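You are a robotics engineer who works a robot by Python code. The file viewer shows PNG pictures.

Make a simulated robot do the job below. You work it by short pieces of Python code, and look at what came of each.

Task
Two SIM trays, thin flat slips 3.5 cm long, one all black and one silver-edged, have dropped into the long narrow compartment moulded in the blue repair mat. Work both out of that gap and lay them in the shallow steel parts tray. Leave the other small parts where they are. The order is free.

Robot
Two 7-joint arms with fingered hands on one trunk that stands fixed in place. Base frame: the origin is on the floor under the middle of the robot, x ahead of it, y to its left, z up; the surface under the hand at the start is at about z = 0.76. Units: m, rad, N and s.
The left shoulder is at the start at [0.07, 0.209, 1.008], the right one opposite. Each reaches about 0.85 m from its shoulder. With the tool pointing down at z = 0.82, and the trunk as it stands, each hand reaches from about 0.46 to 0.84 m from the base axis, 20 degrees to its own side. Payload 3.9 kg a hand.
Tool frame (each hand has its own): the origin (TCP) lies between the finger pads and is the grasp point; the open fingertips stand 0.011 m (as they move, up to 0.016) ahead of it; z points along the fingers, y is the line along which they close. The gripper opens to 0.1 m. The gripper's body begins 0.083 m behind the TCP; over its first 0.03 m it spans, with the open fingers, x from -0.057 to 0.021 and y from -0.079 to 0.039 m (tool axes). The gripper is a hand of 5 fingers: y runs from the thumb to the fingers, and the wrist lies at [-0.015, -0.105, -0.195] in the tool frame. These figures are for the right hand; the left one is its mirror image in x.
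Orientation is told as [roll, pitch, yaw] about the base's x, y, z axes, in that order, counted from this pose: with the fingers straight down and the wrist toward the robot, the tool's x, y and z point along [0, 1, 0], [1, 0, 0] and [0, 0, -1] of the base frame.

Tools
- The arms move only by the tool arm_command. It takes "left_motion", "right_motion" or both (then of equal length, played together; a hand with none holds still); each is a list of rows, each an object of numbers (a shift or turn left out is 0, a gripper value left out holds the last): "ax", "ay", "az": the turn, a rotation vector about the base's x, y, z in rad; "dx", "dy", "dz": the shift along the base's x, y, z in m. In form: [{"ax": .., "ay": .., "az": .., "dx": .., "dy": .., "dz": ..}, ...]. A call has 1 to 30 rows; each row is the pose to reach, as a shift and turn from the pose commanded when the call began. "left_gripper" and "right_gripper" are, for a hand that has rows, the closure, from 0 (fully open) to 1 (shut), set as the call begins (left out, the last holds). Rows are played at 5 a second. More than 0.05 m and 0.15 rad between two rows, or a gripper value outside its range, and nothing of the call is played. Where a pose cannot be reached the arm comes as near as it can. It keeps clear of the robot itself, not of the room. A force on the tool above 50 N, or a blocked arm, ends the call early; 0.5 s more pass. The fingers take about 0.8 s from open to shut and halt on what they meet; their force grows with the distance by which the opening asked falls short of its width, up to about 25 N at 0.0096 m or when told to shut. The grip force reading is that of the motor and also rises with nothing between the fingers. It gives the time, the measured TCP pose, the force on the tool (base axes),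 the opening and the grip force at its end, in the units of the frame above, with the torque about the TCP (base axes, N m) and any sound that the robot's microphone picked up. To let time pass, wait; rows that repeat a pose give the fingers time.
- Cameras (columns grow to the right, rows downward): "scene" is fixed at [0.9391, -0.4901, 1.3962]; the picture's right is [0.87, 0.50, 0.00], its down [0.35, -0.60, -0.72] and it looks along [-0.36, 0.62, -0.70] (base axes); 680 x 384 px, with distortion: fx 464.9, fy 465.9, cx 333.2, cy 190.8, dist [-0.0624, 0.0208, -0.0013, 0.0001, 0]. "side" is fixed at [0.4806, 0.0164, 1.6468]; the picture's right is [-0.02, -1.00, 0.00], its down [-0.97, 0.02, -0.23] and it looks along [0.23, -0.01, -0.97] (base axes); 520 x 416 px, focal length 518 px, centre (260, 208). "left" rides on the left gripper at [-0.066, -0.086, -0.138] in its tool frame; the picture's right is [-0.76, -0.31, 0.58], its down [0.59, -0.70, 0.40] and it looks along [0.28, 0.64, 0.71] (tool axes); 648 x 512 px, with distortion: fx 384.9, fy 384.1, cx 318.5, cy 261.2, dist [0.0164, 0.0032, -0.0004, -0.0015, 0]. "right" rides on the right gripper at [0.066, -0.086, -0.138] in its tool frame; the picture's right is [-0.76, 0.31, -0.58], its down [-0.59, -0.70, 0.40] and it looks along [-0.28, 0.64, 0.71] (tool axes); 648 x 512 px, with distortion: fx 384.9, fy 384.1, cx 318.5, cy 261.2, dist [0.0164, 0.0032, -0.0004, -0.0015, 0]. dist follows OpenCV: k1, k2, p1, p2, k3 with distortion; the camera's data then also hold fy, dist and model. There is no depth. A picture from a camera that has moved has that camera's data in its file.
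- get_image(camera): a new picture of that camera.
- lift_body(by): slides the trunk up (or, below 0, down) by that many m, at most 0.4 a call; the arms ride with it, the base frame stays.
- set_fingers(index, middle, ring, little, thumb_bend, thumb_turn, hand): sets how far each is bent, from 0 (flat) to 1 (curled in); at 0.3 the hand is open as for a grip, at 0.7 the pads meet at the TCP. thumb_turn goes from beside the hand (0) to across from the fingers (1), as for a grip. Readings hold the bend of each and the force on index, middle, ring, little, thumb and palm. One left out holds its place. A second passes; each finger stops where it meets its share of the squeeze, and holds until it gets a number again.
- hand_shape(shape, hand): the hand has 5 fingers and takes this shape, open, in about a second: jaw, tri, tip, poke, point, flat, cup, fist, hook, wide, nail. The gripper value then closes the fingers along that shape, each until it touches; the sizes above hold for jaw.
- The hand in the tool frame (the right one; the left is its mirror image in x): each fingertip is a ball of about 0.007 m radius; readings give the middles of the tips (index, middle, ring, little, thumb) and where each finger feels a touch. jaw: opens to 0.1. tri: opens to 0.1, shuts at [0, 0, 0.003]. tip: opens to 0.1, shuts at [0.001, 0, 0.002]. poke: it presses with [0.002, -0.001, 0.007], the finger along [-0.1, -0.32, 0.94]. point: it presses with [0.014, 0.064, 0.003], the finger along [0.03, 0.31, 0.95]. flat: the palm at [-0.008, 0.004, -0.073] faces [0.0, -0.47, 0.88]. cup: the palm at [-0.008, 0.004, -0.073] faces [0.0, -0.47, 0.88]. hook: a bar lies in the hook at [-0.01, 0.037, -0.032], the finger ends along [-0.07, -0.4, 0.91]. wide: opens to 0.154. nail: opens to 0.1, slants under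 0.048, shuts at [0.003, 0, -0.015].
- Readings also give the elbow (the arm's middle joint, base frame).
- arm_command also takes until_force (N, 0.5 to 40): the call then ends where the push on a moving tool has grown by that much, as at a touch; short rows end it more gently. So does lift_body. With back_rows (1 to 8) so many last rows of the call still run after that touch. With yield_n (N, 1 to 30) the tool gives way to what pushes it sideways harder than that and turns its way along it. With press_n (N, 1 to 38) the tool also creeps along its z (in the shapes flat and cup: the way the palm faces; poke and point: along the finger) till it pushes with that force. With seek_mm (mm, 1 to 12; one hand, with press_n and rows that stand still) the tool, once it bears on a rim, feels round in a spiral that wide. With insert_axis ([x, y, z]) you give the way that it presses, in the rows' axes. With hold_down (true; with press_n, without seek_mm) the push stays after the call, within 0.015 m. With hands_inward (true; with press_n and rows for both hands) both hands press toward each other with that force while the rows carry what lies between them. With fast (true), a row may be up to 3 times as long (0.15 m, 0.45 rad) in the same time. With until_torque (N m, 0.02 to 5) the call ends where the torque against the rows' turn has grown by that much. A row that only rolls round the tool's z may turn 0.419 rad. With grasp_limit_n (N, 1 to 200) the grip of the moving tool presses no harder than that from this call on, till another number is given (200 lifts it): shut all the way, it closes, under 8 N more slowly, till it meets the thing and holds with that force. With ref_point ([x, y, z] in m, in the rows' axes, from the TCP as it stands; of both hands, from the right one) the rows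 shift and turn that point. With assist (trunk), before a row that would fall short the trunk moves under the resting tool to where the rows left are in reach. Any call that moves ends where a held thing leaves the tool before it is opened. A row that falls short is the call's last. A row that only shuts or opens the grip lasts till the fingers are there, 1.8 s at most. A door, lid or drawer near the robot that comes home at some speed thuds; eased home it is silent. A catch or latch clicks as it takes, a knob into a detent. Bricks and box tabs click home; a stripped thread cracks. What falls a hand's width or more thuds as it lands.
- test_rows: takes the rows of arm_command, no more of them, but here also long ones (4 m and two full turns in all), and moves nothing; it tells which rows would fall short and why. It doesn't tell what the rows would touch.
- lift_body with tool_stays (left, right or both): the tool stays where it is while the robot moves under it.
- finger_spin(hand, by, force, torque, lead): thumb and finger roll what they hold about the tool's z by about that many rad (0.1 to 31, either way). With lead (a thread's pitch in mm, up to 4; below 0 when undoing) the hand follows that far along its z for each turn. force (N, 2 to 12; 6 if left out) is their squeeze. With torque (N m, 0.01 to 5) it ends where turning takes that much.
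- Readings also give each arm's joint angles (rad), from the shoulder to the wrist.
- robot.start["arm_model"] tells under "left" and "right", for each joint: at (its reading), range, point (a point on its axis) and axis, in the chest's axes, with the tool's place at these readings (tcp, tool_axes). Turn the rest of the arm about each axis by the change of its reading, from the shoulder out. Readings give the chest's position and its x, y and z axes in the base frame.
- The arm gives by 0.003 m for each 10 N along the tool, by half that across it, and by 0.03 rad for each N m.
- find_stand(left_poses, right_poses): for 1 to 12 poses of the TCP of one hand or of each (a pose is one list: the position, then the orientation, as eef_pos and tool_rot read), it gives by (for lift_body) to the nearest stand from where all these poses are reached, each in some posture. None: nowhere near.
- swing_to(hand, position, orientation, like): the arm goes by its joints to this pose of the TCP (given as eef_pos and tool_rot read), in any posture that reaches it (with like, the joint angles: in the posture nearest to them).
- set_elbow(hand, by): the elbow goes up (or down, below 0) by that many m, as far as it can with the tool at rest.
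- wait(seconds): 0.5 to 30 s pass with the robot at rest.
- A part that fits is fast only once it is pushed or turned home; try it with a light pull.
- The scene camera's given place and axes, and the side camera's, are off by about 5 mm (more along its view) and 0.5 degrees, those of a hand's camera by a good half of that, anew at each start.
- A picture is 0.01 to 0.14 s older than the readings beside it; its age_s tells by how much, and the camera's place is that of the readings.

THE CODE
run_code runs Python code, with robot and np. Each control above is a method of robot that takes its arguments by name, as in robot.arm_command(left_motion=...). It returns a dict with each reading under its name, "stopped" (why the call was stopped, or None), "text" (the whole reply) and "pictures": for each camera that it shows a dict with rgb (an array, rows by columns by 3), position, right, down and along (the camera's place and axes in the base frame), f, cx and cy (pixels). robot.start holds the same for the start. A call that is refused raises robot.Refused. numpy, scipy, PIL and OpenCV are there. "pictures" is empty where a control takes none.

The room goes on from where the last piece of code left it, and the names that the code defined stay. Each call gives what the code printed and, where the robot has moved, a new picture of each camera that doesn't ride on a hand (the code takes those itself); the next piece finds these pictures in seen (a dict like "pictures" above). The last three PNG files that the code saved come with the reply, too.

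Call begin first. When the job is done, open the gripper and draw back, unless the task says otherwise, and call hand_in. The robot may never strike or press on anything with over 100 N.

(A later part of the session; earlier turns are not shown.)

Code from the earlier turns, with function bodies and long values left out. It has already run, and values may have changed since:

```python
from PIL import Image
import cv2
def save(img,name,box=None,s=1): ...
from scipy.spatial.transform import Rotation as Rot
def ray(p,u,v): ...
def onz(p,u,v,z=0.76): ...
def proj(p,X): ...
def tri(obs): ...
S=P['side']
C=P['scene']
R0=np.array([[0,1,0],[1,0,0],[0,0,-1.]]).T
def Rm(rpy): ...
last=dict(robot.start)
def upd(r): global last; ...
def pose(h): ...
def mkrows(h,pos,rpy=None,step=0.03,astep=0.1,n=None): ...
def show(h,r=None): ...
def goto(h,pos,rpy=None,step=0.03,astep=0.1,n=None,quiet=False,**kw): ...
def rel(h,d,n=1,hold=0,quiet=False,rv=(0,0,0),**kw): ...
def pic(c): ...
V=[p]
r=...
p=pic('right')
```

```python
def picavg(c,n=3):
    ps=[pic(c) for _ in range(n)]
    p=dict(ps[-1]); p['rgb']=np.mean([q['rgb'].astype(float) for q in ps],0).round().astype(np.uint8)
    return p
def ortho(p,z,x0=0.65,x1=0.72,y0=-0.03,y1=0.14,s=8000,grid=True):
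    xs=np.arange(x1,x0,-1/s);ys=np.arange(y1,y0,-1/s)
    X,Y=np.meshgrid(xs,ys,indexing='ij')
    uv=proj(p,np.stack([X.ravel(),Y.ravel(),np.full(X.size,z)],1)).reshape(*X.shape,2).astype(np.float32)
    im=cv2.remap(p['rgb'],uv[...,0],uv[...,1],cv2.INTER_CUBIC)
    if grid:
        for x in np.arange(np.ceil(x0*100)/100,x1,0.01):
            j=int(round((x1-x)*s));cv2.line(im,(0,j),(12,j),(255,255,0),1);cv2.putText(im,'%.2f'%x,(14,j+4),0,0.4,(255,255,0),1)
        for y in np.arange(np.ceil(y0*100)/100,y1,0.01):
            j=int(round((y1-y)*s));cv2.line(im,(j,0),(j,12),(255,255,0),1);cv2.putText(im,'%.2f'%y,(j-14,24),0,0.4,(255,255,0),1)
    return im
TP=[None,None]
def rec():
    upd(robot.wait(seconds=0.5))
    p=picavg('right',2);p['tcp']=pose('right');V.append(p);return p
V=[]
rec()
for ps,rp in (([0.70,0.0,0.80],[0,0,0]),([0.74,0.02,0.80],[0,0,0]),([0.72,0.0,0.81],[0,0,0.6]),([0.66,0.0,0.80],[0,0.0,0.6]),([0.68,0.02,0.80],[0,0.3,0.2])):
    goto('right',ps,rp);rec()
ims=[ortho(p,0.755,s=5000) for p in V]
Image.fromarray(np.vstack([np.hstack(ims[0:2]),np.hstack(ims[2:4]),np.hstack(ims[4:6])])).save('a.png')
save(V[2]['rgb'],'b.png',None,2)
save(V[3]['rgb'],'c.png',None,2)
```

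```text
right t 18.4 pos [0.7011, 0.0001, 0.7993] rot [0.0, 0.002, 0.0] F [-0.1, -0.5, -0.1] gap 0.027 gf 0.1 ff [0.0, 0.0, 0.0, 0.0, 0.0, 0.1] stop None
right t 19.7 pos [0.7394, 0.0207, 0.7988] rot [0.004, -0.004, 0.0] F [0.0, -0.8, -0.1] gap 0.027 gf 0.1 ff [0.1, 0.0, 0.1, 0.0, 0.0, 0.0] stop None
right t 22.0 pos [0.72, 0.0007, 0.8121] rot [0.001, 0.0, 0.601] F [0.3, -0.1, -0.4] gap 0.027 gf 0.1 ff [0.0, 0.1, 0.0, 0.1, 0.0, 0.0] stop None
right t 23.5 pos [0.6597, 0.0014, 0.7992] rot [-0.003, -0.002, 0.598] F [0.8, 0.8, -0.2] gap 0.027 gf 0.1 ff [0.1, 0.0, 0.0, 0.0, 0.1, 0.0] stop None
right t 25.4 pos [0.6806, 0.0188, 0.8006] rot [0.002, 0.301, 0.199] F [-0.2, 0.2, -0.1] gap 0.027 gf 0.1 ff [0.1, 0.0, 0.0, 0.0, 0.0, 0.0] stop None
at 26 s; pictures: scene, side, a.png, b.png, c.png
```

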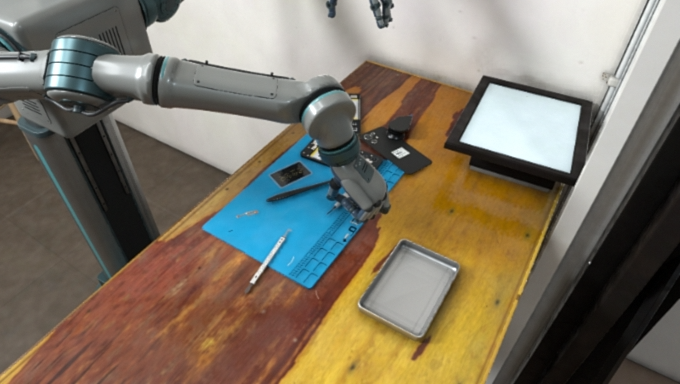

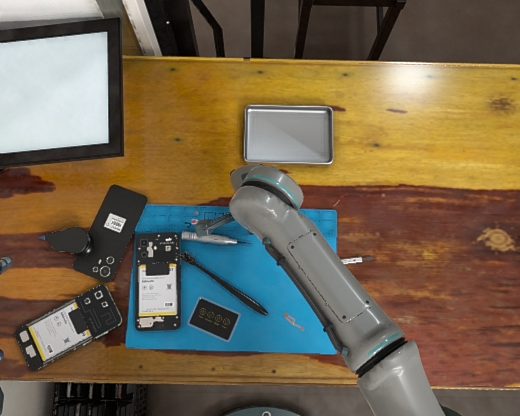

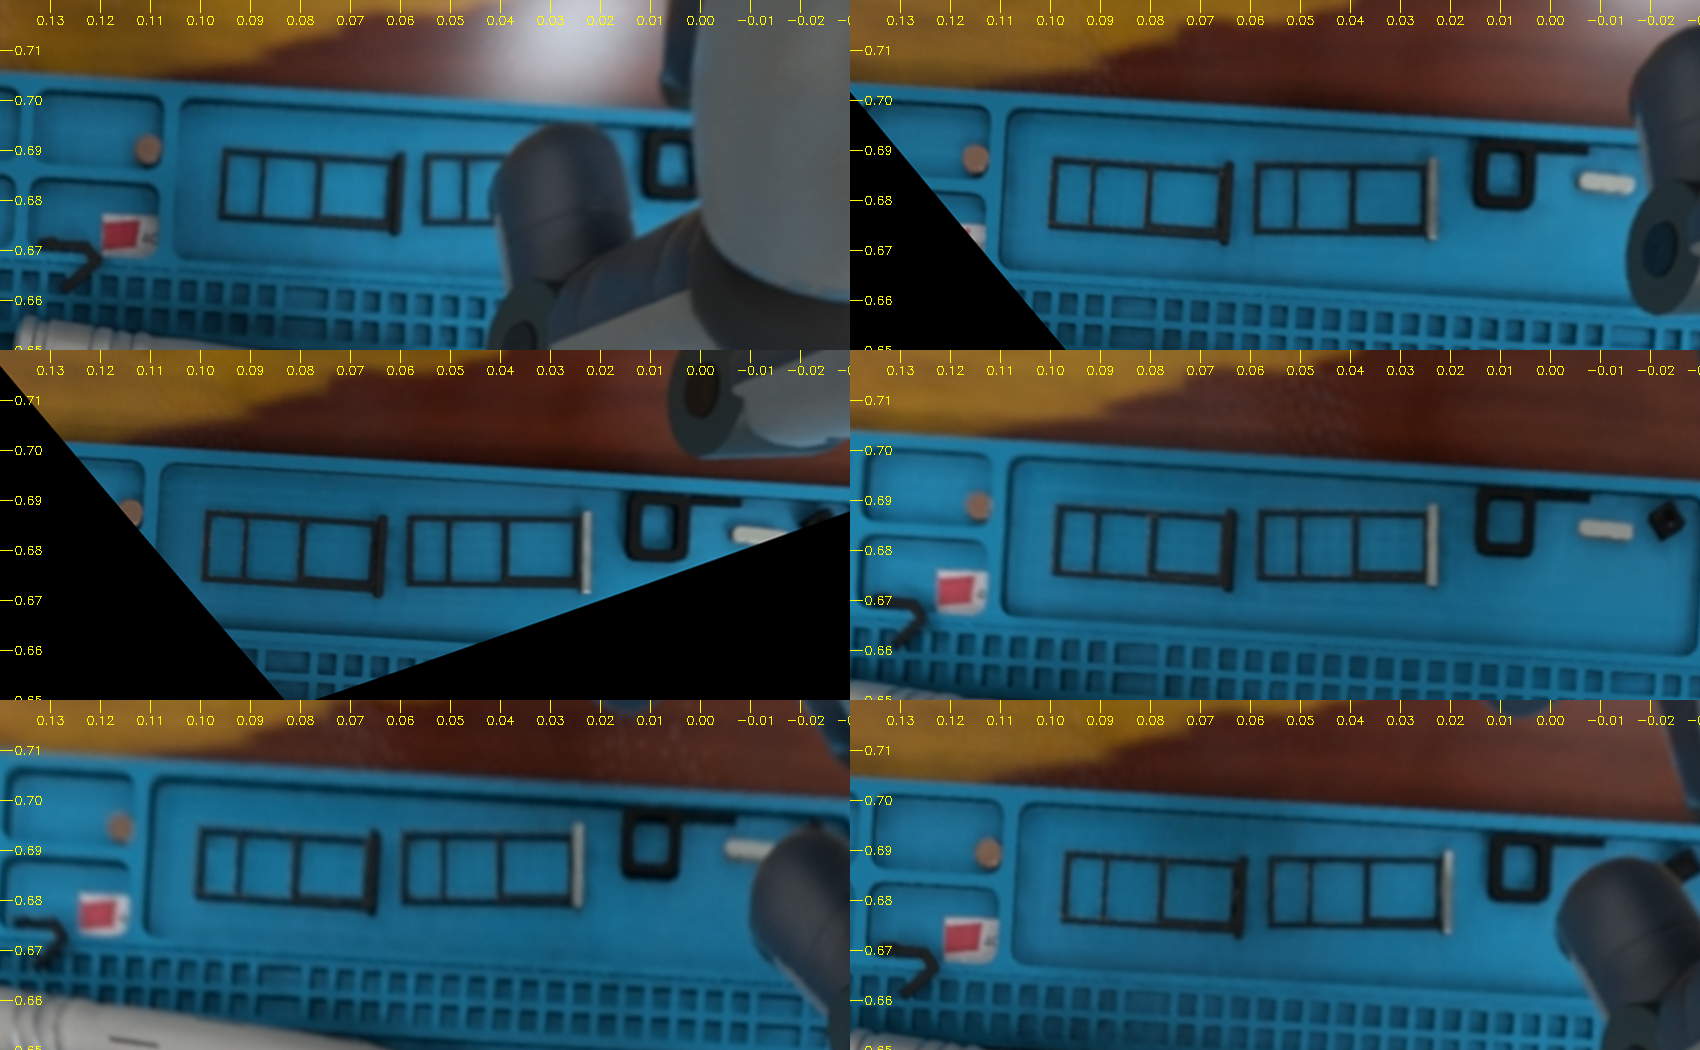

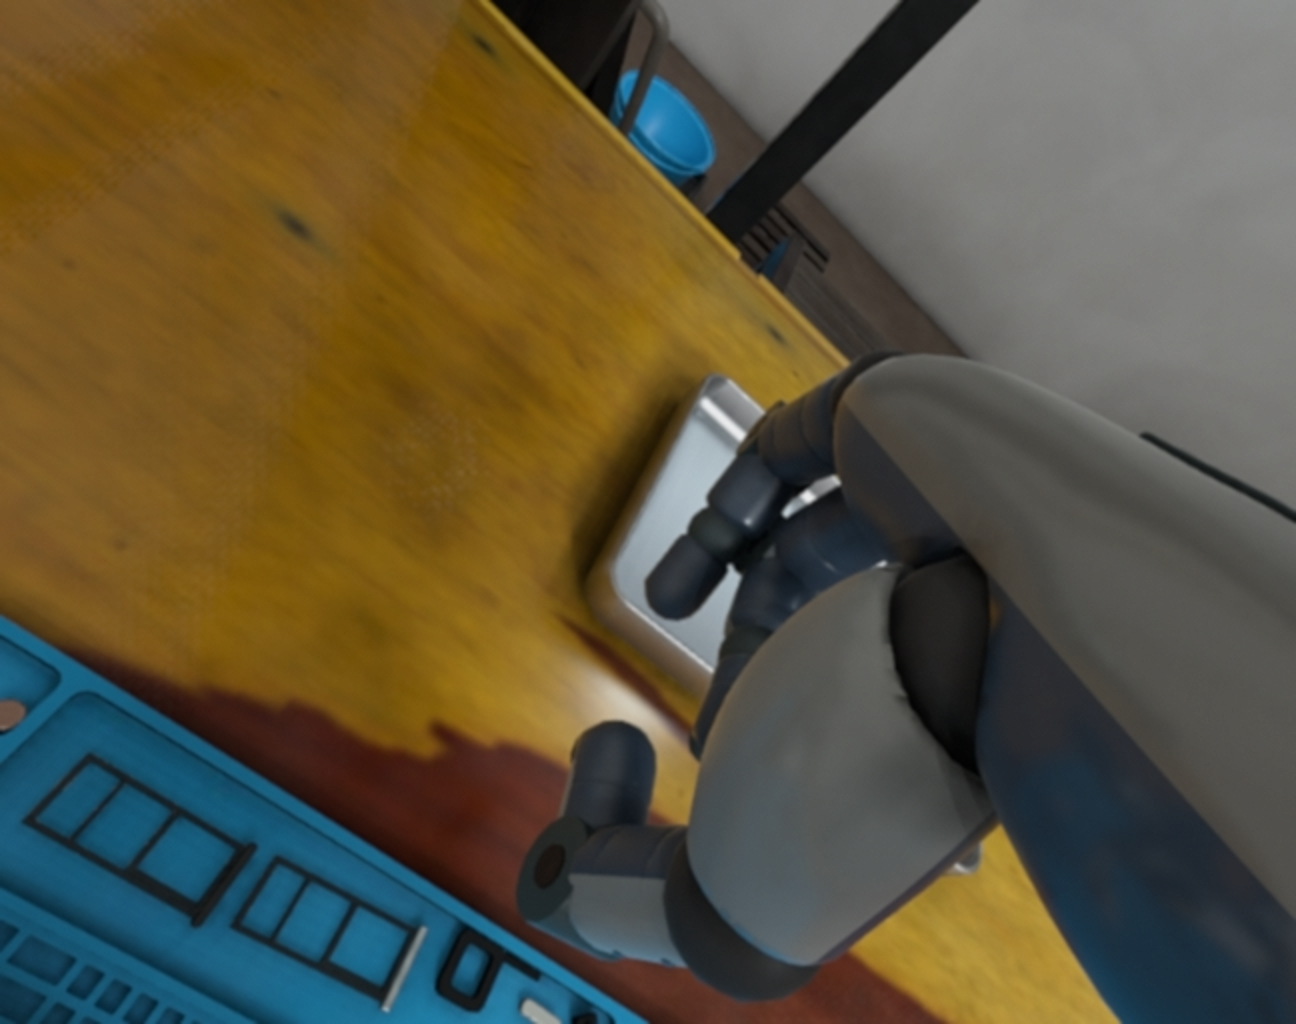

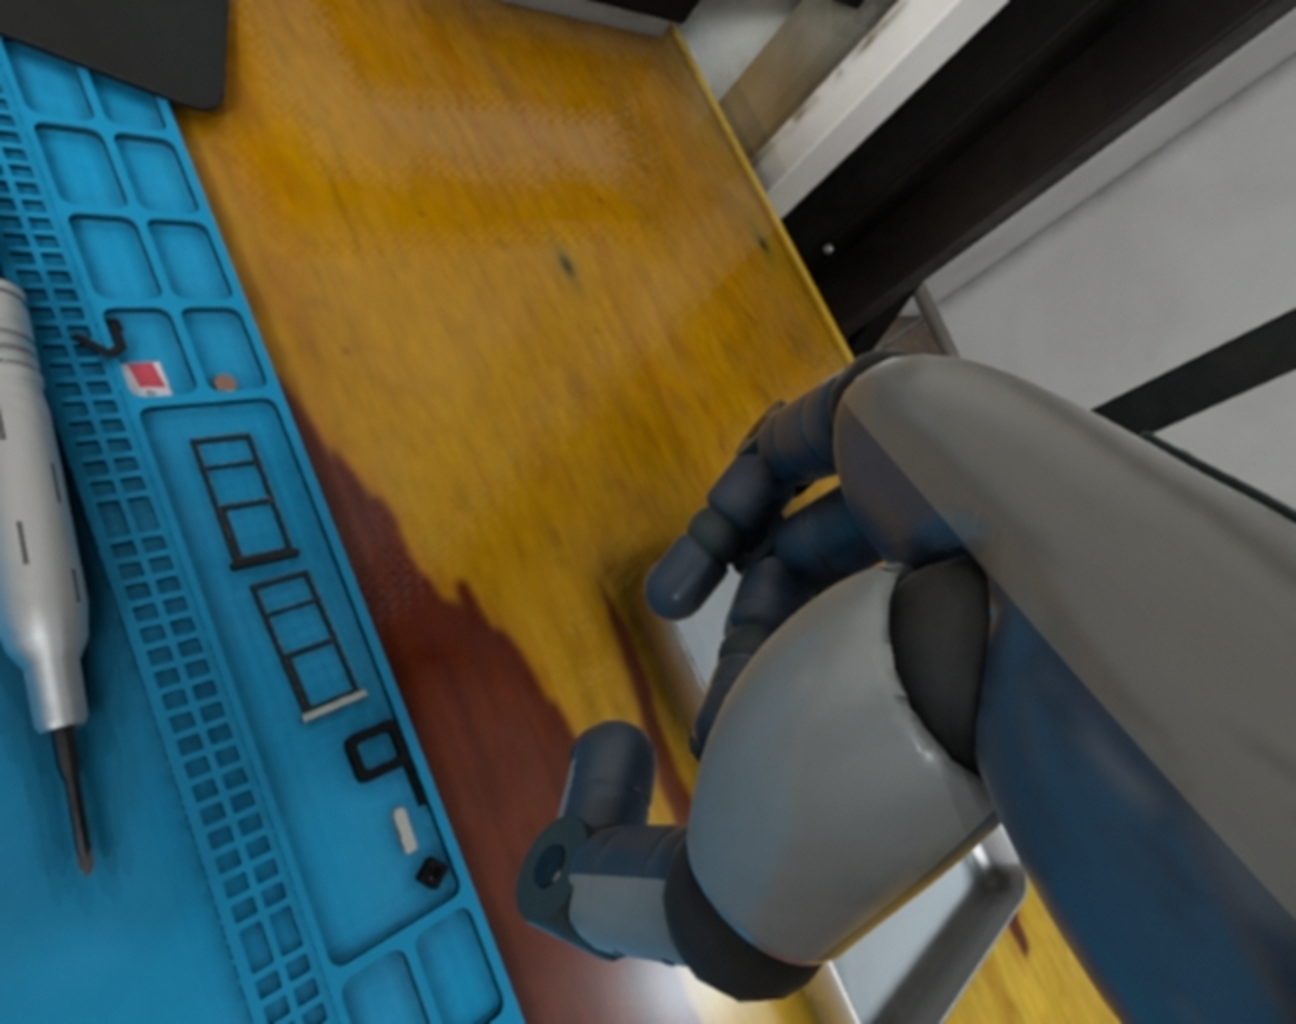

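```python
from scipy.optimize import least_squares
def corr(p,c):
    q=dict(p);Rc=np.stack([p['right'],p['down'],p['along']],1)
    U,_,Vt=np.linalg.svd(Rc);Rc=U@Vt
    q['position']=np.array(p['position'])+Rc@c[:3]
    Rn=Rc@Rot.from_rotvec(c[3:6]).as_matrix()
    q['right'],q['down'],q['along']=Rn.T
    return q
def tracks(V,z,ref,X0=0.60,X1=0.80,Y0=-0.10,Y1=0.20,s=3000,hw=14,sr=30,maxc=300):
    O=[cv2.cvtColor(ortho(p,z,X0,X1,Y0,Y1,s,False),cv2.COLOR_RGB2GRAY).astype(np.float32) for p in V]
    T=[]
    for rf in ref:
        pts=cv2.goodFeaturesToTrack(O[rf],maxc,0.002,12,blockSize=7)[:,0]
        for u,v in pts.astype(int):
            if min(u,v)<hw+sr or u>O[0].shape[1]-hw-sr-1 or v>O[0].shape[0]-hw-sr-1: continue
            t=O[rf][v-hw:v+hw+1,u-hw:u+hw+1]
            if (t==0).sum()>0: continue
            ob=[]
            for i,o in enumerate(O):
                w=o[v-hw-sr:v+hw+sr+1,u-hw-sr:u+hw+sr+1]
                m=cv2.matchTemplate(w,t,cv2.TM_CCOEFF_NORMED)
                _,mx,_,(a,b)=cv2.minMaxLoc(m)
                if mx<0.85 or min(a,b)==0 or max(a,b)==2*sr: continue
                m2=m.copy();m2[max(0,b-5):b+6,max(0,a-5):a+6]=0
                if m2.max()>mx-0.07: continue
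                da=0.5*(m[b,a-1]-m[b,a+1])/(m[b,a-1]-2*mx+m[b,a+1]);db=0.5*(m[b-1,a]-m[b+1,a])/(m[b-1,a]-2*mx+m[b+1,a])
                X=[X1-(v+b+db-sr)/s,Y1-(u+a+da-sr)/s,z]
                ob.append((i,proj(V[i],X)[0]))
            if len(ob)>=4: T.append(ob)
    return T
T=tracks(V,0.755,[3,5,1]);print(len(T))
def fit(V,T,c0=None):
    N=[]
    for t in T:
        nn=[]
        for i,uv in t:
            p=V[i];K=np.array([[p['f'],0,p['cx']],[0,p['fy'],p['cy']],[0,0,1.]])
            n=cv2.undistortPoints(np.array([[uv]],float),K,np.array(p['dist']))[0,0];nn.append((i,np.array([n[0],n[1],1.])))
        N.append(nn)
    def f(c,ret=False):
        Q=[corr(p,c[:6]+c[6+6*i:12+6*i]) for i,p in enumerate(V)]
        Rs=[np.stack([q['right'],q['down'],q['along']],1) for q in Q]
        res=[];Xs=[]
        for nn in N:
            A=np.zeros((3,3));b=np.zeros(3)
            for i,n in nn:
                w=Rs[i]@n;w/=np.linalg.norm(w);M=np.eye(3)-np.outer(w,w);A+=M;b+=M@Q[i]['position']
            X=np.linalg.solve(A,b);Xs.append(X)
            for i,n in nn:
                cc=Rs[i].T@(X-Q[i]['position']);res+=list((cc[:2]/cc[2]-n[:2])*385/0.3)
        if ret: return np.array(Xs),np.array(res)*0.3
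        pri=np.r_[c[:3]/0.003,c[3:6]/0.005,(c[6:].reshape(-1,6)/np.array([3e-4]*3+[1.5e-3]*3)).ravel()]
        return np.r_[res,pri]
    s=least_squares(f,np.zeros(6+6*len(V)),loss='soft_l1',x_scale=1e-3,max_nfev=30)
    return s.x,f(s.x,True)
cfit,(Xs,res)=fit(V,T)
print(cfit.reshape(-1,6),np.median(np.abs(res)))
for X in Xs[np.argsort(Xs[:,1])][::2]: print(X)
```

```text
136
[[ 0.0017 -0.0042  0.0057 -0.0014  0.0014  0.0019]
 [-0.     -0.0002  0.     -0.001   0.0004  0.0002]
 [ 0.0001 -0.0001  0.0004  0.0008 -0.0007 -0.0002]
 [ 0.0001  0.0017 -0.0008 -0.0004 -0.     -0.001 ]
 [ 0.0003 -0.0004 -0.     -0.0001  0.0005 -0.0011]
 [-0.0001  0.0009 -0.      0.0006 -0.0002  0.0026]
 [-0.0012 -0.0001  0.0001 -0.0001  0.      0.0006]] 0.07118813170752801
[0.6934 0.0052 0.7607]
[0.6825 0.0078 0.7649]
[0.6897 0.0104 0.7651]
[0.6912 0.0107 0.7657]
[0.6852 0.0144 0.765 ]
[0.6911 0.0147 0.7659]
[0.6854 0.0149 0.765 ]
[0.6826 0.0173 0.7652]
[0.6941 0.0181 0.7654]
[0.6847 0.0187 0.7651]
[0.6799 0.0391 0.7649]
[0.7248 0.0394 0.7628]
[0.6893 0.0405 0.7651]
[0.6405 0.0412 0.7737]
[0.7282 0.0423 0.7628]
[0.7283 0.0425 0.7628]
[0.6345 0.0426 0.7737]
[0.6353 0.0427 0.7738]
[0.6918 0.0433 0.7576]
[0.6892 0.0511 0.765 ]
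[0.6889 0.0513 0.7651]
[0.6782 0.0515 0.7649]
[0.6897 0.0581 0.7651]
[0.6779 0.0583 0.765 ]
[0.6778 0.0585 0.7651]
[0.6867 0.0622 0.7653]
[0.69   0.0643 0.7654]
[0.6756 0.0646 0.7651]
[0.6874 0.0663 0.7653]
[0.6872 0.0668 0.7653]
[0.679  0.0671 0.7651]
[0.6897 0.0746 0.7651]
[0.6641 0.0777 0.7673]
[0.6797 0.0778 0.7652]
[0.6848 0.0785 0.7651]
[0.6791 0.0804 0.7652]
[0.6905 0.083  0.7654]
[0.659  0.0852 0.7672]
[0.6781 0.0853 0.7652]
[0.6792 0.0868 0.7652]
[0.689  0.0903 0.7653]
[0.6794 0.091  0.7652]
[0.6906 0.0961 0.7654]
[0.6789 0.0968 0.7654]
[0.6787 0.0971 0.7654]
[0.6987 0.1037 0.7678]
[0.699  0.1086 0.768 ]
[0.6993 0.1088 0.768 ]
[0.6796 0.1095 0.7667]
[0.6771 0.1129 0.7658]
[0.6895 0.1134 0.7673]
[0.6885 0.1134 0.7675]
[0.7263 0.1179 0.7635]
[0.7263 0.118  0.7635]
[0.6714 0.1181 0.7667]
[0.6664 0.1189 0.7672]
[0.6783 0.1191 0.7655]
[0.6698 0.1234 0.7674]
[0.6741 0.1264 0.7674]
[0.6671 0.1284 0.7672]
[0.6725 0.1309 0.7676]
[0.6732 0.1313 0.7675]
[0.7009 0.1352 0.7678]
[0.7022 0.1565 0.768 ]
[0.6902 0.1572 0.768 ]
[0.6858 0.1577 0.768 ]
[0.6742 0.1586 0.7678]
[0.7741 0.1658 0.7641]
at 26 s; pictures: none, as the robot has not moved
```

```python
def tips(h,r=None):
    r=r or last
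    return np.array(r[h+'_eef_pos'])+np.array(r[h+'_fingertips'])@Rm(r[h+'_tool_rot']).T
p=V[-1];tp=tips('right');print(tp,last['right_fingertips'])
s=5;box=(240,220,420,480)
im=np.array(Image.fromarray(p['rgb']).crop(box).resize((180*s,260*s),Image.BICUBIC))
im=(255*(im/255.)**0.6).astype(np.uint8)
for q,col in ((p,(255,0,0)),(corr(p,cfit[:6]),(0,255,0))):
    for k in (0,4):
        uv=proj(q,tp[k])[0];d=(tp[k]-q['position'])@q['along']
        cv2.circle(im,(int((uv[0]+.5-box[0])*s),int((uv[1]+.5-box[1])*s)),int(0.007/d*385*s),col,1)
Image.fromarray(im).save('a.png')
ims=[ortho(corr(p,cfit[:6]+cfit[6+6*i:12+6*i]),0.7651,s=9000) for i,p in enumerate(V)]
Image.fromarray(np.vstack([ims[3],ims[2]])).save('b.png')
```

```text
[[ 0.7039  0.025   0.8076]
 [ 0.6802  0.0086  0.8352]
 [ 0.6809 -0.0048  0.8447]
 [ 0.6864 -0.0139  0.8516]
 [ 0.665   0.0168  0.8222]] [[0.0018, 0.0207, -0.0139], [-0.0096, -0.0127, -0.0324], [-0.0229, -0.0174, -0.0409], [-0.0329, -0.0161, -0.0485], [0.0015, -0.0215, -0.016]]
at 26 s; pictures: a.png, b.png
```

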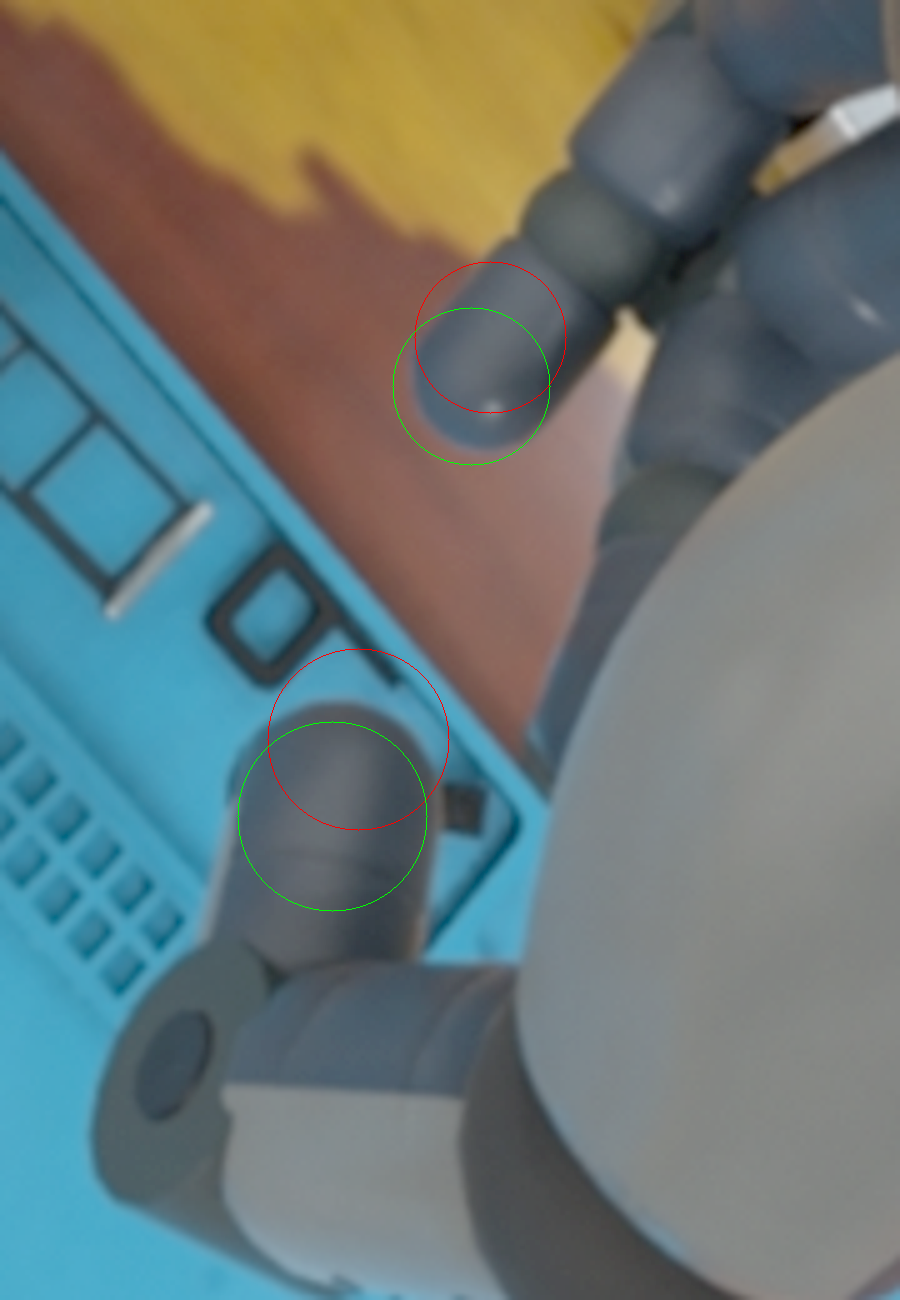

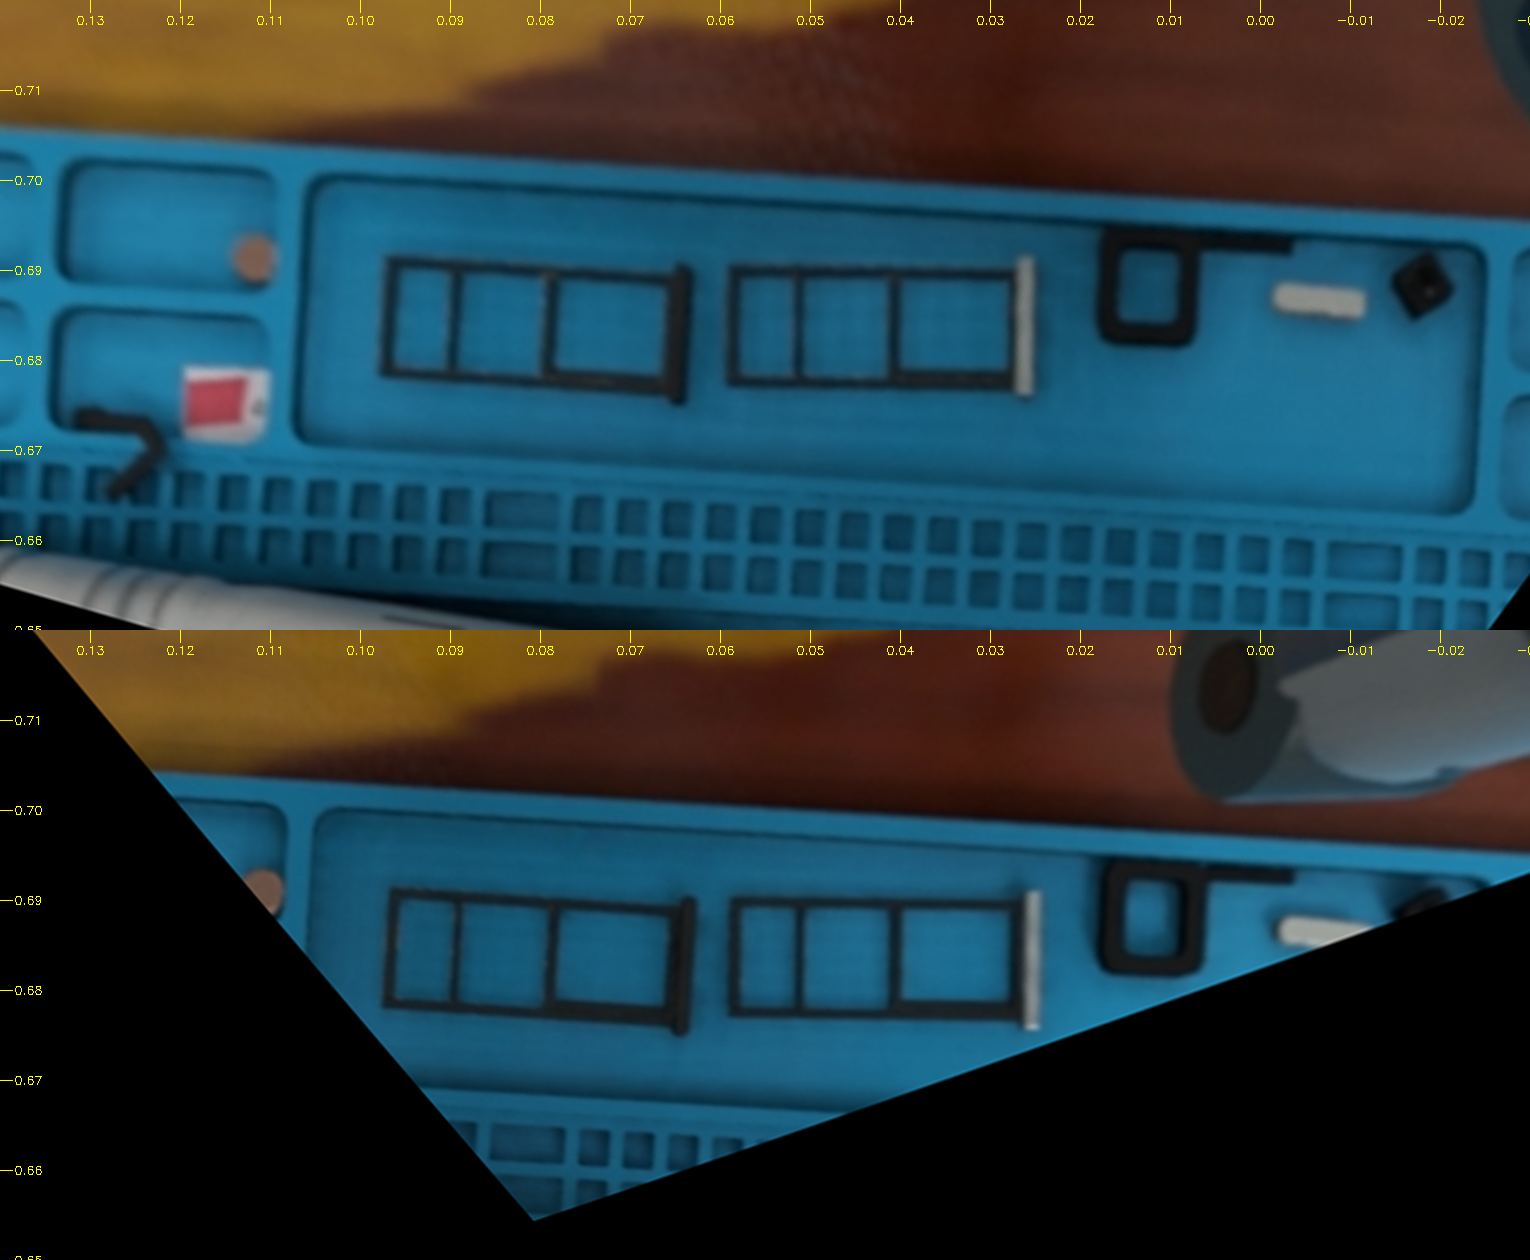

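```python
cR=cfit[:6].copy()
goto('right',[0.684,0.04,0.80],[0,0,0])
# light panel position
for a,b in (((122,156),(576,185)),((122,156),(444,147))):
    print(tri([(S,*a),(C,*b)]))
camL=np.array([-0.066,-0.086,-0.138]);axL=np.array([[-0.76,-0.31,0.58],[0.59,-0.70,0.40],[0.28,0.64,0.71]]).T
tgt=np.array([0.684,0.06,0.77])
for rpy in ([0,-0.6,-1.3],[0,-0.8,-1.3],[0,-0.8,-1.0],[0.4,-0.6,-1.3],[-0.4,-0.6,-1.3],[-0.4,-0.6,-1.0],[-0.7,-0.5,-1.0]):
  for cam in ([0.65,0.33,0.88],):
    R=Rm(rpy);tcp=np.array(cam)-R@camL;c=(R@axL).T@(tgt-cam)
    print(rpy,tcp,'uv',c[:2]/c[2]*385+[318,261],'wrist',tcp+R@[0.015,-0.105,-0.195],robot.test_rows(left_motion=mkrows('left',tcp,rpy))['text'].split('\n')[0])
```

```text
right t 27.1 pos [0.6821, 0.0415, 0.8008] rot [0.004, -0.001, -0.001] F [0.1, -1.2, 1.2] gap 0.027 gf 0.0 ff [0.1, 0.1, 0.1, 0.0, 0.0, 0.0] stop None
(array([0.9231, 0.2991, 0.7306]), [array([-14.9, -57.7]), array([-59.5,   4. ])])
(array([0.7712, 0.2396, 0.8226]), [array([0.8, 1.1]), array([ 1.1, -0.3])])
[0, -0.6, -1.3] [0.7534 0.2042 0.8147] uv [494.8549 205.2018] wrist [0.7152 0.3978 0.9163] left hand would fall short: row 1, 2, 3, 4, 5, 6, 7, 8, 9, 10, 11, 12, 13, 14, 15 (row 1: joint 1, 7 at its end (1 is at the shoulder); short by 0.006 m and 0.035 rad; no clear posture reaches the last pose from here; it does with the tool turned by [0.122, -0.419, 0.297] rad about the base axes; with assist the robot looks for a place from which the rows are in reach)
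[0, -0.8, -1.3] [0.7561 0.1945 0.8455] uv [553.2247 274.1705] wrist [0.7136 0.4038 0.9061] left hand would fall short: row 2, 3, 4, 5, 6, 7, 8, 9, 10, 11, 12, 13, 14, 15, 16 (row 2: joint 1, 7 at its end (1 is at the shoulder); short by 0.02 m and 0.105 rad; no clear posture reaches the last pose from here; it does with the tool turned by [0.105, -0.349, 0.384] rad about the base axes; with assist the robot looks for a place from which the rows are in reach)
[0, -0.8, -1.0] [0.7914 0.2319 0.8455] uv [705.8616 199.9732] wrist [0.6889 0.4193 0.9061] left hand would fall short: row 3, 4, 5, 6, 7, 8, 9, 10, 11, 12, 13 (row 3: joint 1, 7 at its end (1 is at the shoulder); short by 0.026 m and 0.105 rad; no clear posture reaches the last pose from here; it does with the tool turned by [0.192, -0.314, 0.384] rad about the base axes; with assist the robot looks for a place from which the rows are in reach)
[0.4, -0.6, -1.3] [0.7947 0.2371 0.8449] uv [625.454   70.0286] wrist [0.6836 0.4049 0.9386] left hand would fall short: row 2, 3, 4, 5, 6, 7, 8, 9, 10, 11, 12, 13, 14 (row 2: joint 1, 7 at its end (1 is at the shoulder); short by 0.016 m and 0.07 rad; no clear posture reaches the last pose from here; it does with the tool turned by [0.384, -0.122, 0.332] rad about the base axes; with assist the robot looks for a place from which the rows are in reach)
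[-0.4, -0.6, -1.3] [0.6989 0.1804 0.8024] uv [377.7312 284.8506] wrist [0.7359 0.3824 0.8866] left hand would fall short: row 1, 2, 3, 4, 5, 6, 7, 8, 9, 10, 11, 12, 13, 14, 15, 16 (row 1: joint 1, 7 at its end (1 is at the shoulder); short by 0.01 m and 0.052 rad; no clear posture reaches the last pose from here; with assist the robot looks for a place from which the rows are in reach)
[-0.4, -0.6, -1.0] [0.7409 0.2015 0.8024] uv [490.4249 251.48  ] wrist [0.7166 0.4055 0.8866] left hand would fall short: row 1, 2, 3, 4, 5, 6, 7, 8, 9, 10, 11, 12, 13, 14 (row 1: joint 1, 7 at its end (1 is at the shoulder); short by 0.004 m and 0.017 rad; no clear posture reaches the last pose from here; with assist the robot looks for a place from which the rows are in reach)
[-0.7, -0.5, -1.0] [0.6968 0.186  0.7913] uv [387.147  274.8544] wrist [0.7262 0.3939 0.8634] left hand would fall short: row 1, 2, 3, 4, 5, 6, 7, 8, 9, 10, 11, 12, 13, 14, 15 (row 1: joint 1, 7 at its end (1 is at the shoulder); short by 0.008 m and 0.035 rad; no clear posture reaches the last pose from here; with assist the robot looks for a place from which the rows are in reach)
at 27 s; pictures: scene, side
```

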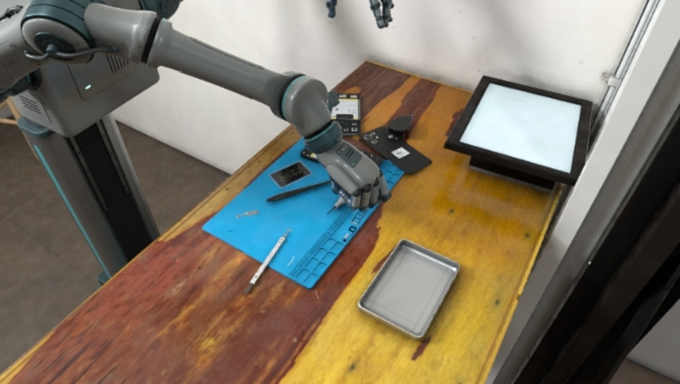

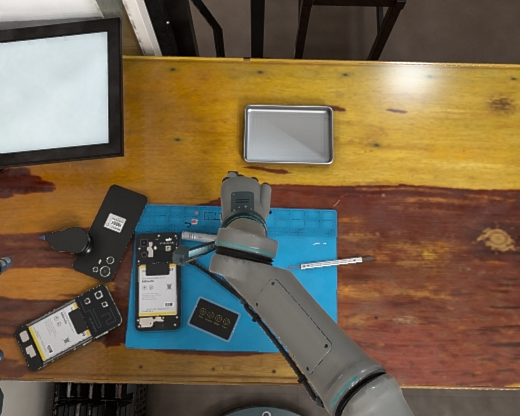

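```python
AM=robot.start['arm_model']
def fk(h,q,chest=None):
    m=AM[h];chest=np.array(last['chest position']) if chest is None else chest
    R=np.eye(3);t=np.zeros(3);pts=[]
    for i in range(7):
        p=np.array(m['point'][i]);pts.append(R@p+t+chest)
        Ri=Rot.from_rotvec(np.array(m['axis'][i])*(q[i]-m['at'][i])).as_matrix()
        t=R@(p-Ri@p)+t;R=R@Ri
    return R@np.array(m['tcp'])+t+chest,R@np.array(m['tool_axes']).T,np.array(pts)
print(fk('right',last['right_joint angles'])[:2],pose('right'))
handL=np.array([[-0.006,0.056,0],[0.043,0.054,-0.02],[0,-0.058,0.003],[-0.024,-0.068,-0.1],[0.058,-0.068,-0.1],[0.058,0.04,-0.08],[-0.024,0.04,-0.08],camL])
lo,hi=np.array(AM['left']['range']).T
def cost(q,want):
    t,R,pts=fk('left',q);cam=t+R@camL;c=(R@axL).T@(tgt-cam)
    uv=c[:2]/max(c[2],0.02)*385+[318,261]
    H=t+handL@R.T
    r=list((cam-want)/0.02)+[max(0,400-uv[0])/20,max(0,uv[0]-560)/20,max(0,uv[1]-420)/20,max(0,90-uv[1])/20,max(0,0.1-c[2])*100]
    r+=list(np.maximum(0,0.835-H[:,2])/0.004)+list(np.maximum(0,0.90-pts[3:,2])/0.004)
    r+=list(np.maximum(0,np.minimum(H[:,0]-0.73,0.90-H[:,2]))/0.004)
    r+=list(np.maximum(0,0.21-H[:,1])/0.004)
    r+=list(np.maximum(0,lo+0.15-q)*50)+list(np.maximum(0,q-hi+0.15)*50)
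    return np.array(r)
rng=np.random.default_rng(0);sol=[]
for k in range(25):
    q0=np.clip(np.array([2.2,0.3,0,1.4,0,0,0])+rng.normal(0,1,7)*[.5,.4,.8,.4,1.2,1.2,1.5],lo+.2,hi-.2)
    s=least_squares(cost,q0,args=(np.array([0.67,0.29,0.86]),),max_nfev=60);sol.append((s.cost,s.x))
sol.sort(key=lambda a:a[0])
for c_,q in sol[:10]:
    t,R,pts=fk('left',q);cam=t+R@camL;c=(R@axL).T@(tgt-cam)
    print(round(c_,2),q.round(2),'tcp',t,'rpy',Rot.from_matrix(R@R0.T).as_euler('xyz').round(2),'cam',cam,'uv',(c[:2]/c[2]*385+[318,261]).round(),'elb',pts[3].round(2),'wr',pts[5].round(2))
```

```text
(array([0.6824, 0.0411, 0.8013]), array([[ 0.0014,  1.    ,  0.0013],
       [ 1.    , -0.0014,  0.0048],
       [ 0.0047,  0.0012, -1.    ]])) (array([0.6821, 0.0415, 0.8008]), array([ 0.004, -0.001, -0.001]))
7.33 [ 1.68  0.5   0.83  0.49  1.16 -2.71 -2.6 ] tcp [0.5964 0.2089 0.8588] rpy [ 1.24  0.35 -3.11] cam [0.6773 0.364  0.8722] uv [567. 422.] elb [0.33 0.33 1.02] wr [0.66 0.39 0.97]
7.35 [ 1.6   0.56  1.23  0.51  0.85 -2.71 -2.51] tcp [0.596 0.209 0.859] rpy [ 1.23  0.35 -3.1 ] cam [0.6766 0.3642 0.8731] uv [567. 422.] elb [0.33 0.34 1.01] wr [0.66 0.39 0.97]
7.47 [ 1.51  0.61  1.57  0.57  1.41  2.71 -1.61] tcp [0.595  0.2094 0.8597] rpy [ 1.23  0.36 -3.1 ] cam [0.6746 0.365  0.8757] uv [566. 421.] elb [0.32 0.35 0.99] wr [0.66 0.39 0.97]
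8.5 [ 1.9   0.39  0.1   0.7   1.57 -2.46  2.85] tcp [0.6008 0.2096 0.8748] rpy [ 1.47  0.72 -3.07] cam [0.6892 0.3601 0.8924] uv [575. 297.] elb [0.33 0.32 1.07] wr [0.64 0.41 0.97]
8.72 [ 1.78  0.63  0.79  0.71  0.88 -2.31  2.85] tcp [0.5995 0.2098 0.8782] rpy [ 1.54  0.8  -3.06] cam [0.6918 0.3577 0.8977] uv [576. 271.] elb [0.31 0.36 1.04] wr [0.64 0.41 0.97]
9.04 [ 1.57  0.65  1.14  0.56  1.16 -2.71  2.8 ] tcp [0.58   0.2233 0.905 ] rpy [ 2.27  0.99 -2.64] cam [0.6935 0.3571 0.9011] uv [575.  87.] elb [0.31 0.36 1.  ] wr [0.64 0.44 0.93]
9.04 [ 1.59  0.64  1.05  0.56  1.22 -2.71  2.77] tcp [0.5799 0.2233 0.9049] rpy [ 2.27  1.   -2.64] cam [0.6935 0.357  0.9015] uv [574.  87.] elb [0.32 0.36 1.  ] wr [0.64 0.44 0.93]
9.54 [ 1.87  0.52  0.28  0.74  1.53 -2.55  2.28] tcp [0.5682 0.2197 0.8984] rpy [ 2.3   1.15 -2.66] cam [0.6858 0.3483 0.9193] uv [574.  88.] elb [0.32 0.34 1.06] wr [0.63 0.43 0.95]
12.02 [ 1.87  0.32 -0.11  0.67  2.72  2.72  2.86] tcp [0.5616 0.2184 0.8882] rpy [ 2.58  1.37 -2.55] cam [0.69   0.3253 0.942 ] uv [563.  61.] elb [0.34 0.3  1.06] wr [0.64 0.41 0.96]
13.4 [ 1.14  0.87  2.15  1.05 -0.47 -0.95 -1.56] tcp [0.7401 0.2573 0.8711] rpy [ 0.65 -0.57 -1.37] cam [0.585  0.3385 0.8835] uv [576.  89.] elb [0.26 0.41 0.94] wr [0.6  0.41 0.95]
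at 27 s; pictures: none, as the robot has not moved
```

```python
p=corr(V[2],cR);tc,rr=V[2]['tcp'];R=Rm(rr)
def toolplane(p,tc,R,u,v,x):
    o,w=ray(p,u,v);o=R.T@(o-tc);w=R.T@w;return o+w*(x-o[0])/w[0]
for n,(u,v),x in (('thumb tip',(611,764),0.002),('thumb disc',(550,866),0.011),('disc',(550,866),0.008),('discedge',(520,890),0.011),('index tip',(675,590),0.002),('idx dip',(715,535),0.002)):
    print(n,toolplane(p,tc,R,u/2-.25,v/2-.25,x))
Q=[corr(p,cfit[:6]+cfit[6+6*i:12+6*i]) for i,p in enumerate(V)]
ims=[ortho(Q[i],0.775,0.60,0.70,-0.02,0.16,s=4500) for i in (0,3,4,5)]
Image.fromarray(np.vstack([np.hstack(ims[0:2]),np.hstack(ims[2:4])])).save('a.png')
```

```text
thumb tip [ 0.002  -0.0176 -0.0136]
thumb disc [ 0.011  -0.0419 -0.0234]
disc [ 0.008  -0.0401 -0.0172]
discedge [ 0.011  -0.0452 -0.0163]
index tip [ 0.002   0.0255 -0.0139]
idx dip [ 0.002   0.0378 -0.0232]
at 27 s; pictures: a.png
```

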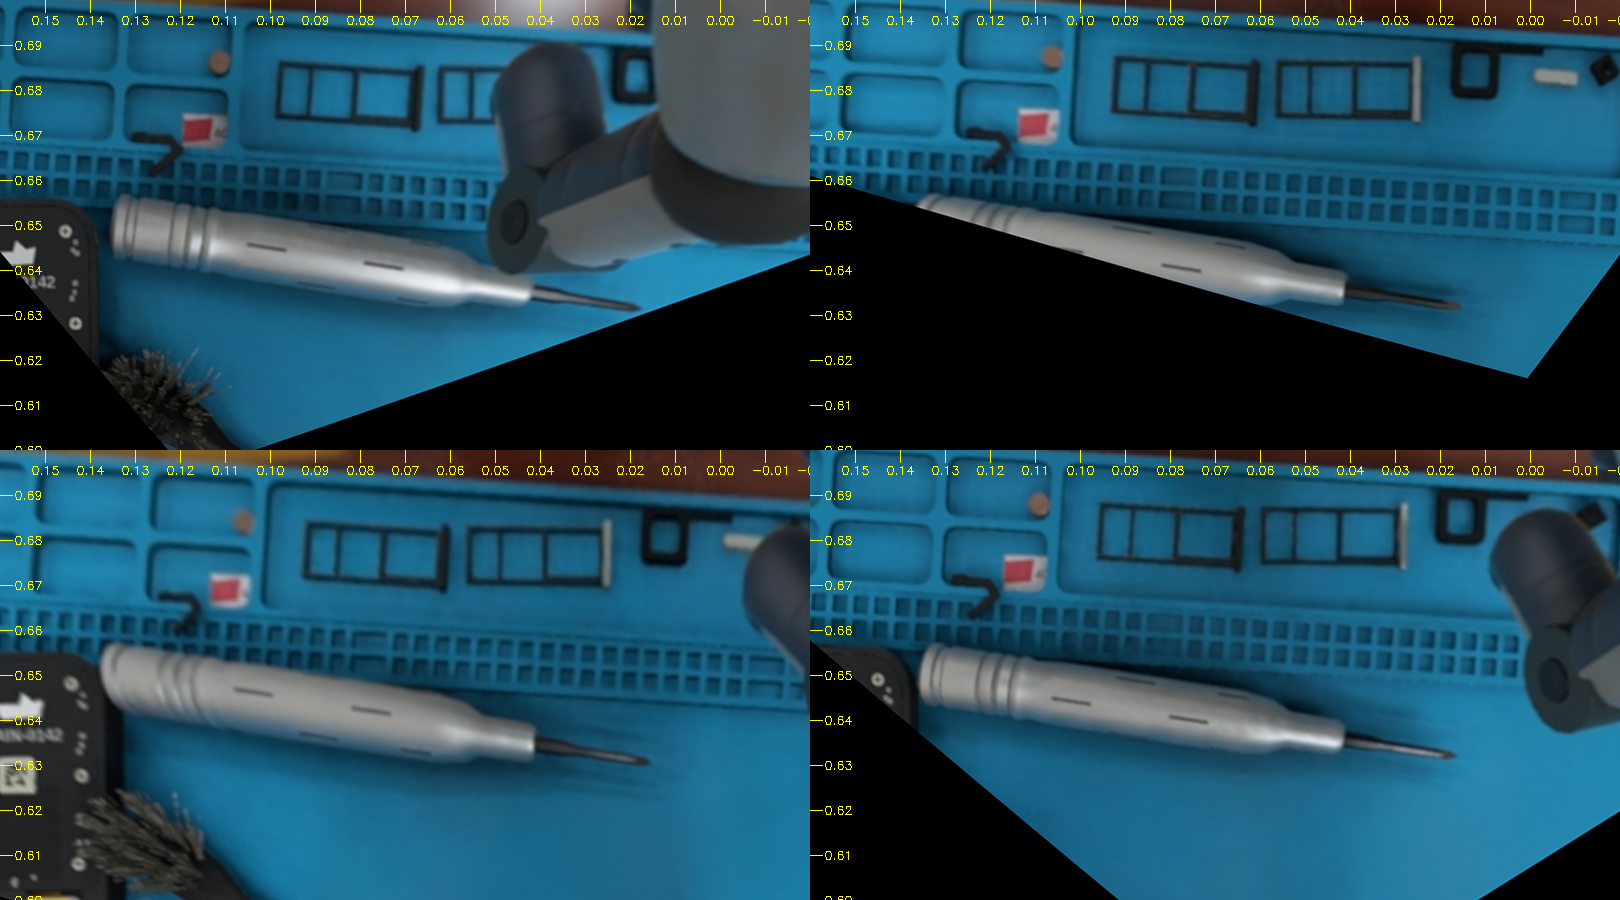

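```python
goto('right',[0.60,-0.03,0.98],[0,0,0])
goto('left',[0.57,0.22,1.02],[0,0,0])
print(robot.test_rows(right_motion=mkrows('right',[0.56,0.12,1.0],[1.5,-0.55,0]))['text'])
```

```text
right t 28.9 pos [0.6009, -0.0297, 0.9808] rot [-0.007, -0.004, -0.001] F [-0.4, 1.0, 1.2] gap 0.027 gf 0.1 ff [0.0, 0.0, 0.0, 0.1, 0.1, 0.0] stop None
left t 30.1 pos [0.5685, 0.2193, 1.0197] rot [0.005, 0.0, 0.001] F [-0.3, -1.2, 0.3] gap 0.0996 gf 0.0 ff [0.1, 0.1, 0.0, 0.0, 0.1, 0.0] stop None
every row is in reach
right fingertips at the last pose, as now bent (base frame): [[0.576, 0.106, 1.012], [0.553, 0.087, 0.987], [0.556, 0.077, 0.973], [0.562, 0.068, 0.965], [0.539, 0.105, 0.99]]
at 30 s; pictures: scene, side
```

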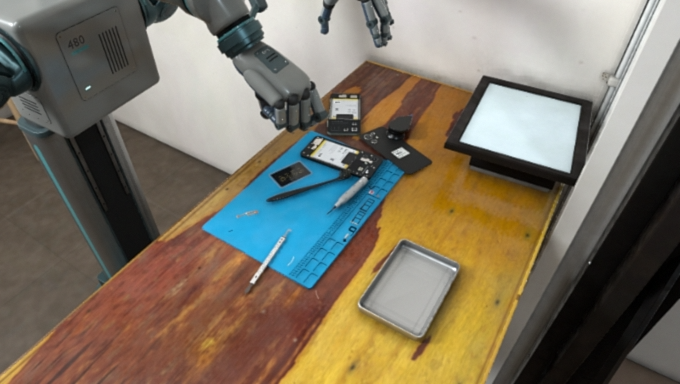

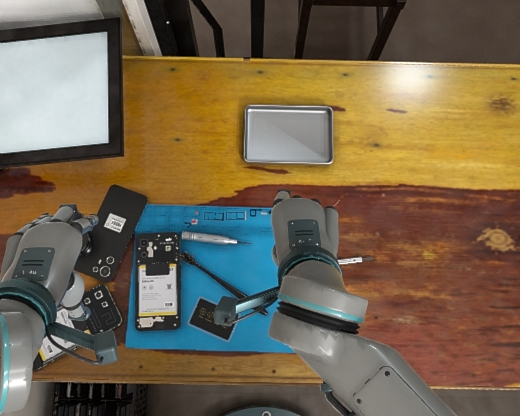

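```python
goto('right',[0.56,0.06,1.0],[1.5,-0.55,0])
goto('right',[0.56,0.15,1.03],[1.5,-0.55,0])
def prof(p,s=8000,x=0.002,y0=-0.07,y1=0.06,z0=-0.06,z1=0.01):
    tc,rr=pose('right');R=Rm(rr)
    Z,Y=np.meshgrid(np.arange(z0,z1,1/s),np.arange(y1,y0,-1/s),indexing='ij')
    W=tc+np.stack([np.full(Z.size,x),Y.ravel(),Z.ravel()],1)@R.T
    uv=proj(p,W).reshape(*Z.shape,2).astype(np.float32)
    im=cv2.remap(p['rgb'],uv[...,0],uv[...,1],cv2.INTER_CUBIC)
    im=(255*(im/255.)**0.7).astype(np.uint8)
    for z in np.arange(np.ceil(z0*100)/100,z1,0.01):
        j=int(round((z-z0)*s));cv2.line(im,(0,j),(12,j),(255,255,0),1);cv2.putText(im,'%.2f'%z,(14,j+4),0,0.4,(255,255,0),1)
    for y in np.arange(np.ceil(y0*100)/100,y1,0.01):
        j=int(round((y1-y)*s));cv2.line(im,(j,0),(j,12),(255,255,0),1);cv2.putText(im,'%.2f'%y,(j-14,24),0,0.4,(255,255,0),1)
    for k in (0,4):
        t=last['right_fingertips'][k];cv2.circle(im,(int((y1-t[1])*s),int((t[2]-z0)*s)),2,(255,0,0),-1)
    return im
ims=[]
for g in (0.55,0.76,0.87,0.97):
    r=rel('right',[0,0,0],hold=3,quiet=True,right_gripper=g);print(r['right_finger_gap'],r['right_fingertips'])
    p=picavg('left');ims.append(prof(p,s=6500))
Image.fromarray(np.vstack([np.hstack(ims[0:2]),np.hstack(ims[2:4])])).save('a.png')
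save(p['rgb'],'b.png',None,2)
```

```text
right t 33.7 pos [0.5597, 0.0602, 0.9979] rot [1.506, -0.551, 0.001] F [-0.4, 0.6, 0.4] gap 0.027 gf 0.1 ff [0.0, 0.0, 0.0, 0.0, 0.1, 0.0] stop None
right t 34.9 pos [0.5605, 0.1501, 1.0304] rot [1.499, -0.557, -0.001] F [-0.3, 0.2, 0.6] gap 0.027 gf 0.1 ff [0.1, 0.0, 0.1, 0.0, 0.1, 0.0] stop None
0.0454 [[0.0005, 0.0301, -0.0145], [-0.0096, -0.0127, -0.0324], [-0.0229, -0.0174, -0.0409], [-0.0329, -0.0161, -0.0485], [0.0007, -0.0294, -0.0125]]
0.0233 [[0.0041, 0.0184, -0.0136], [-0.0085, -0.0109, -0.0317], [-0.0238, -0.0169, -0.041], [-0.034, -0.016, -0.0488], [0.0037, -0.0194, -0.0141]]
0.0131 [[0.0035, 0.0139, -0.0152], [-0.0091, -0.0115, -0.0326], [-0.0238, -0.0169, -0.041], [-0.0336, -0.0163, -0.0489], [0.0026, -0.0138, -0.0147]]
0.0038 [[0.0051, 0.0096, -0.0161], [-0.0092, -0.012, -0.0315], [-0.0238, -0.0169, -0.041], [-0.0336, -0.0163, -0.0489], [0.0033, -0.01, -0.0162]]
at 41 s; pictures: scene, side, a.png, b.png
```

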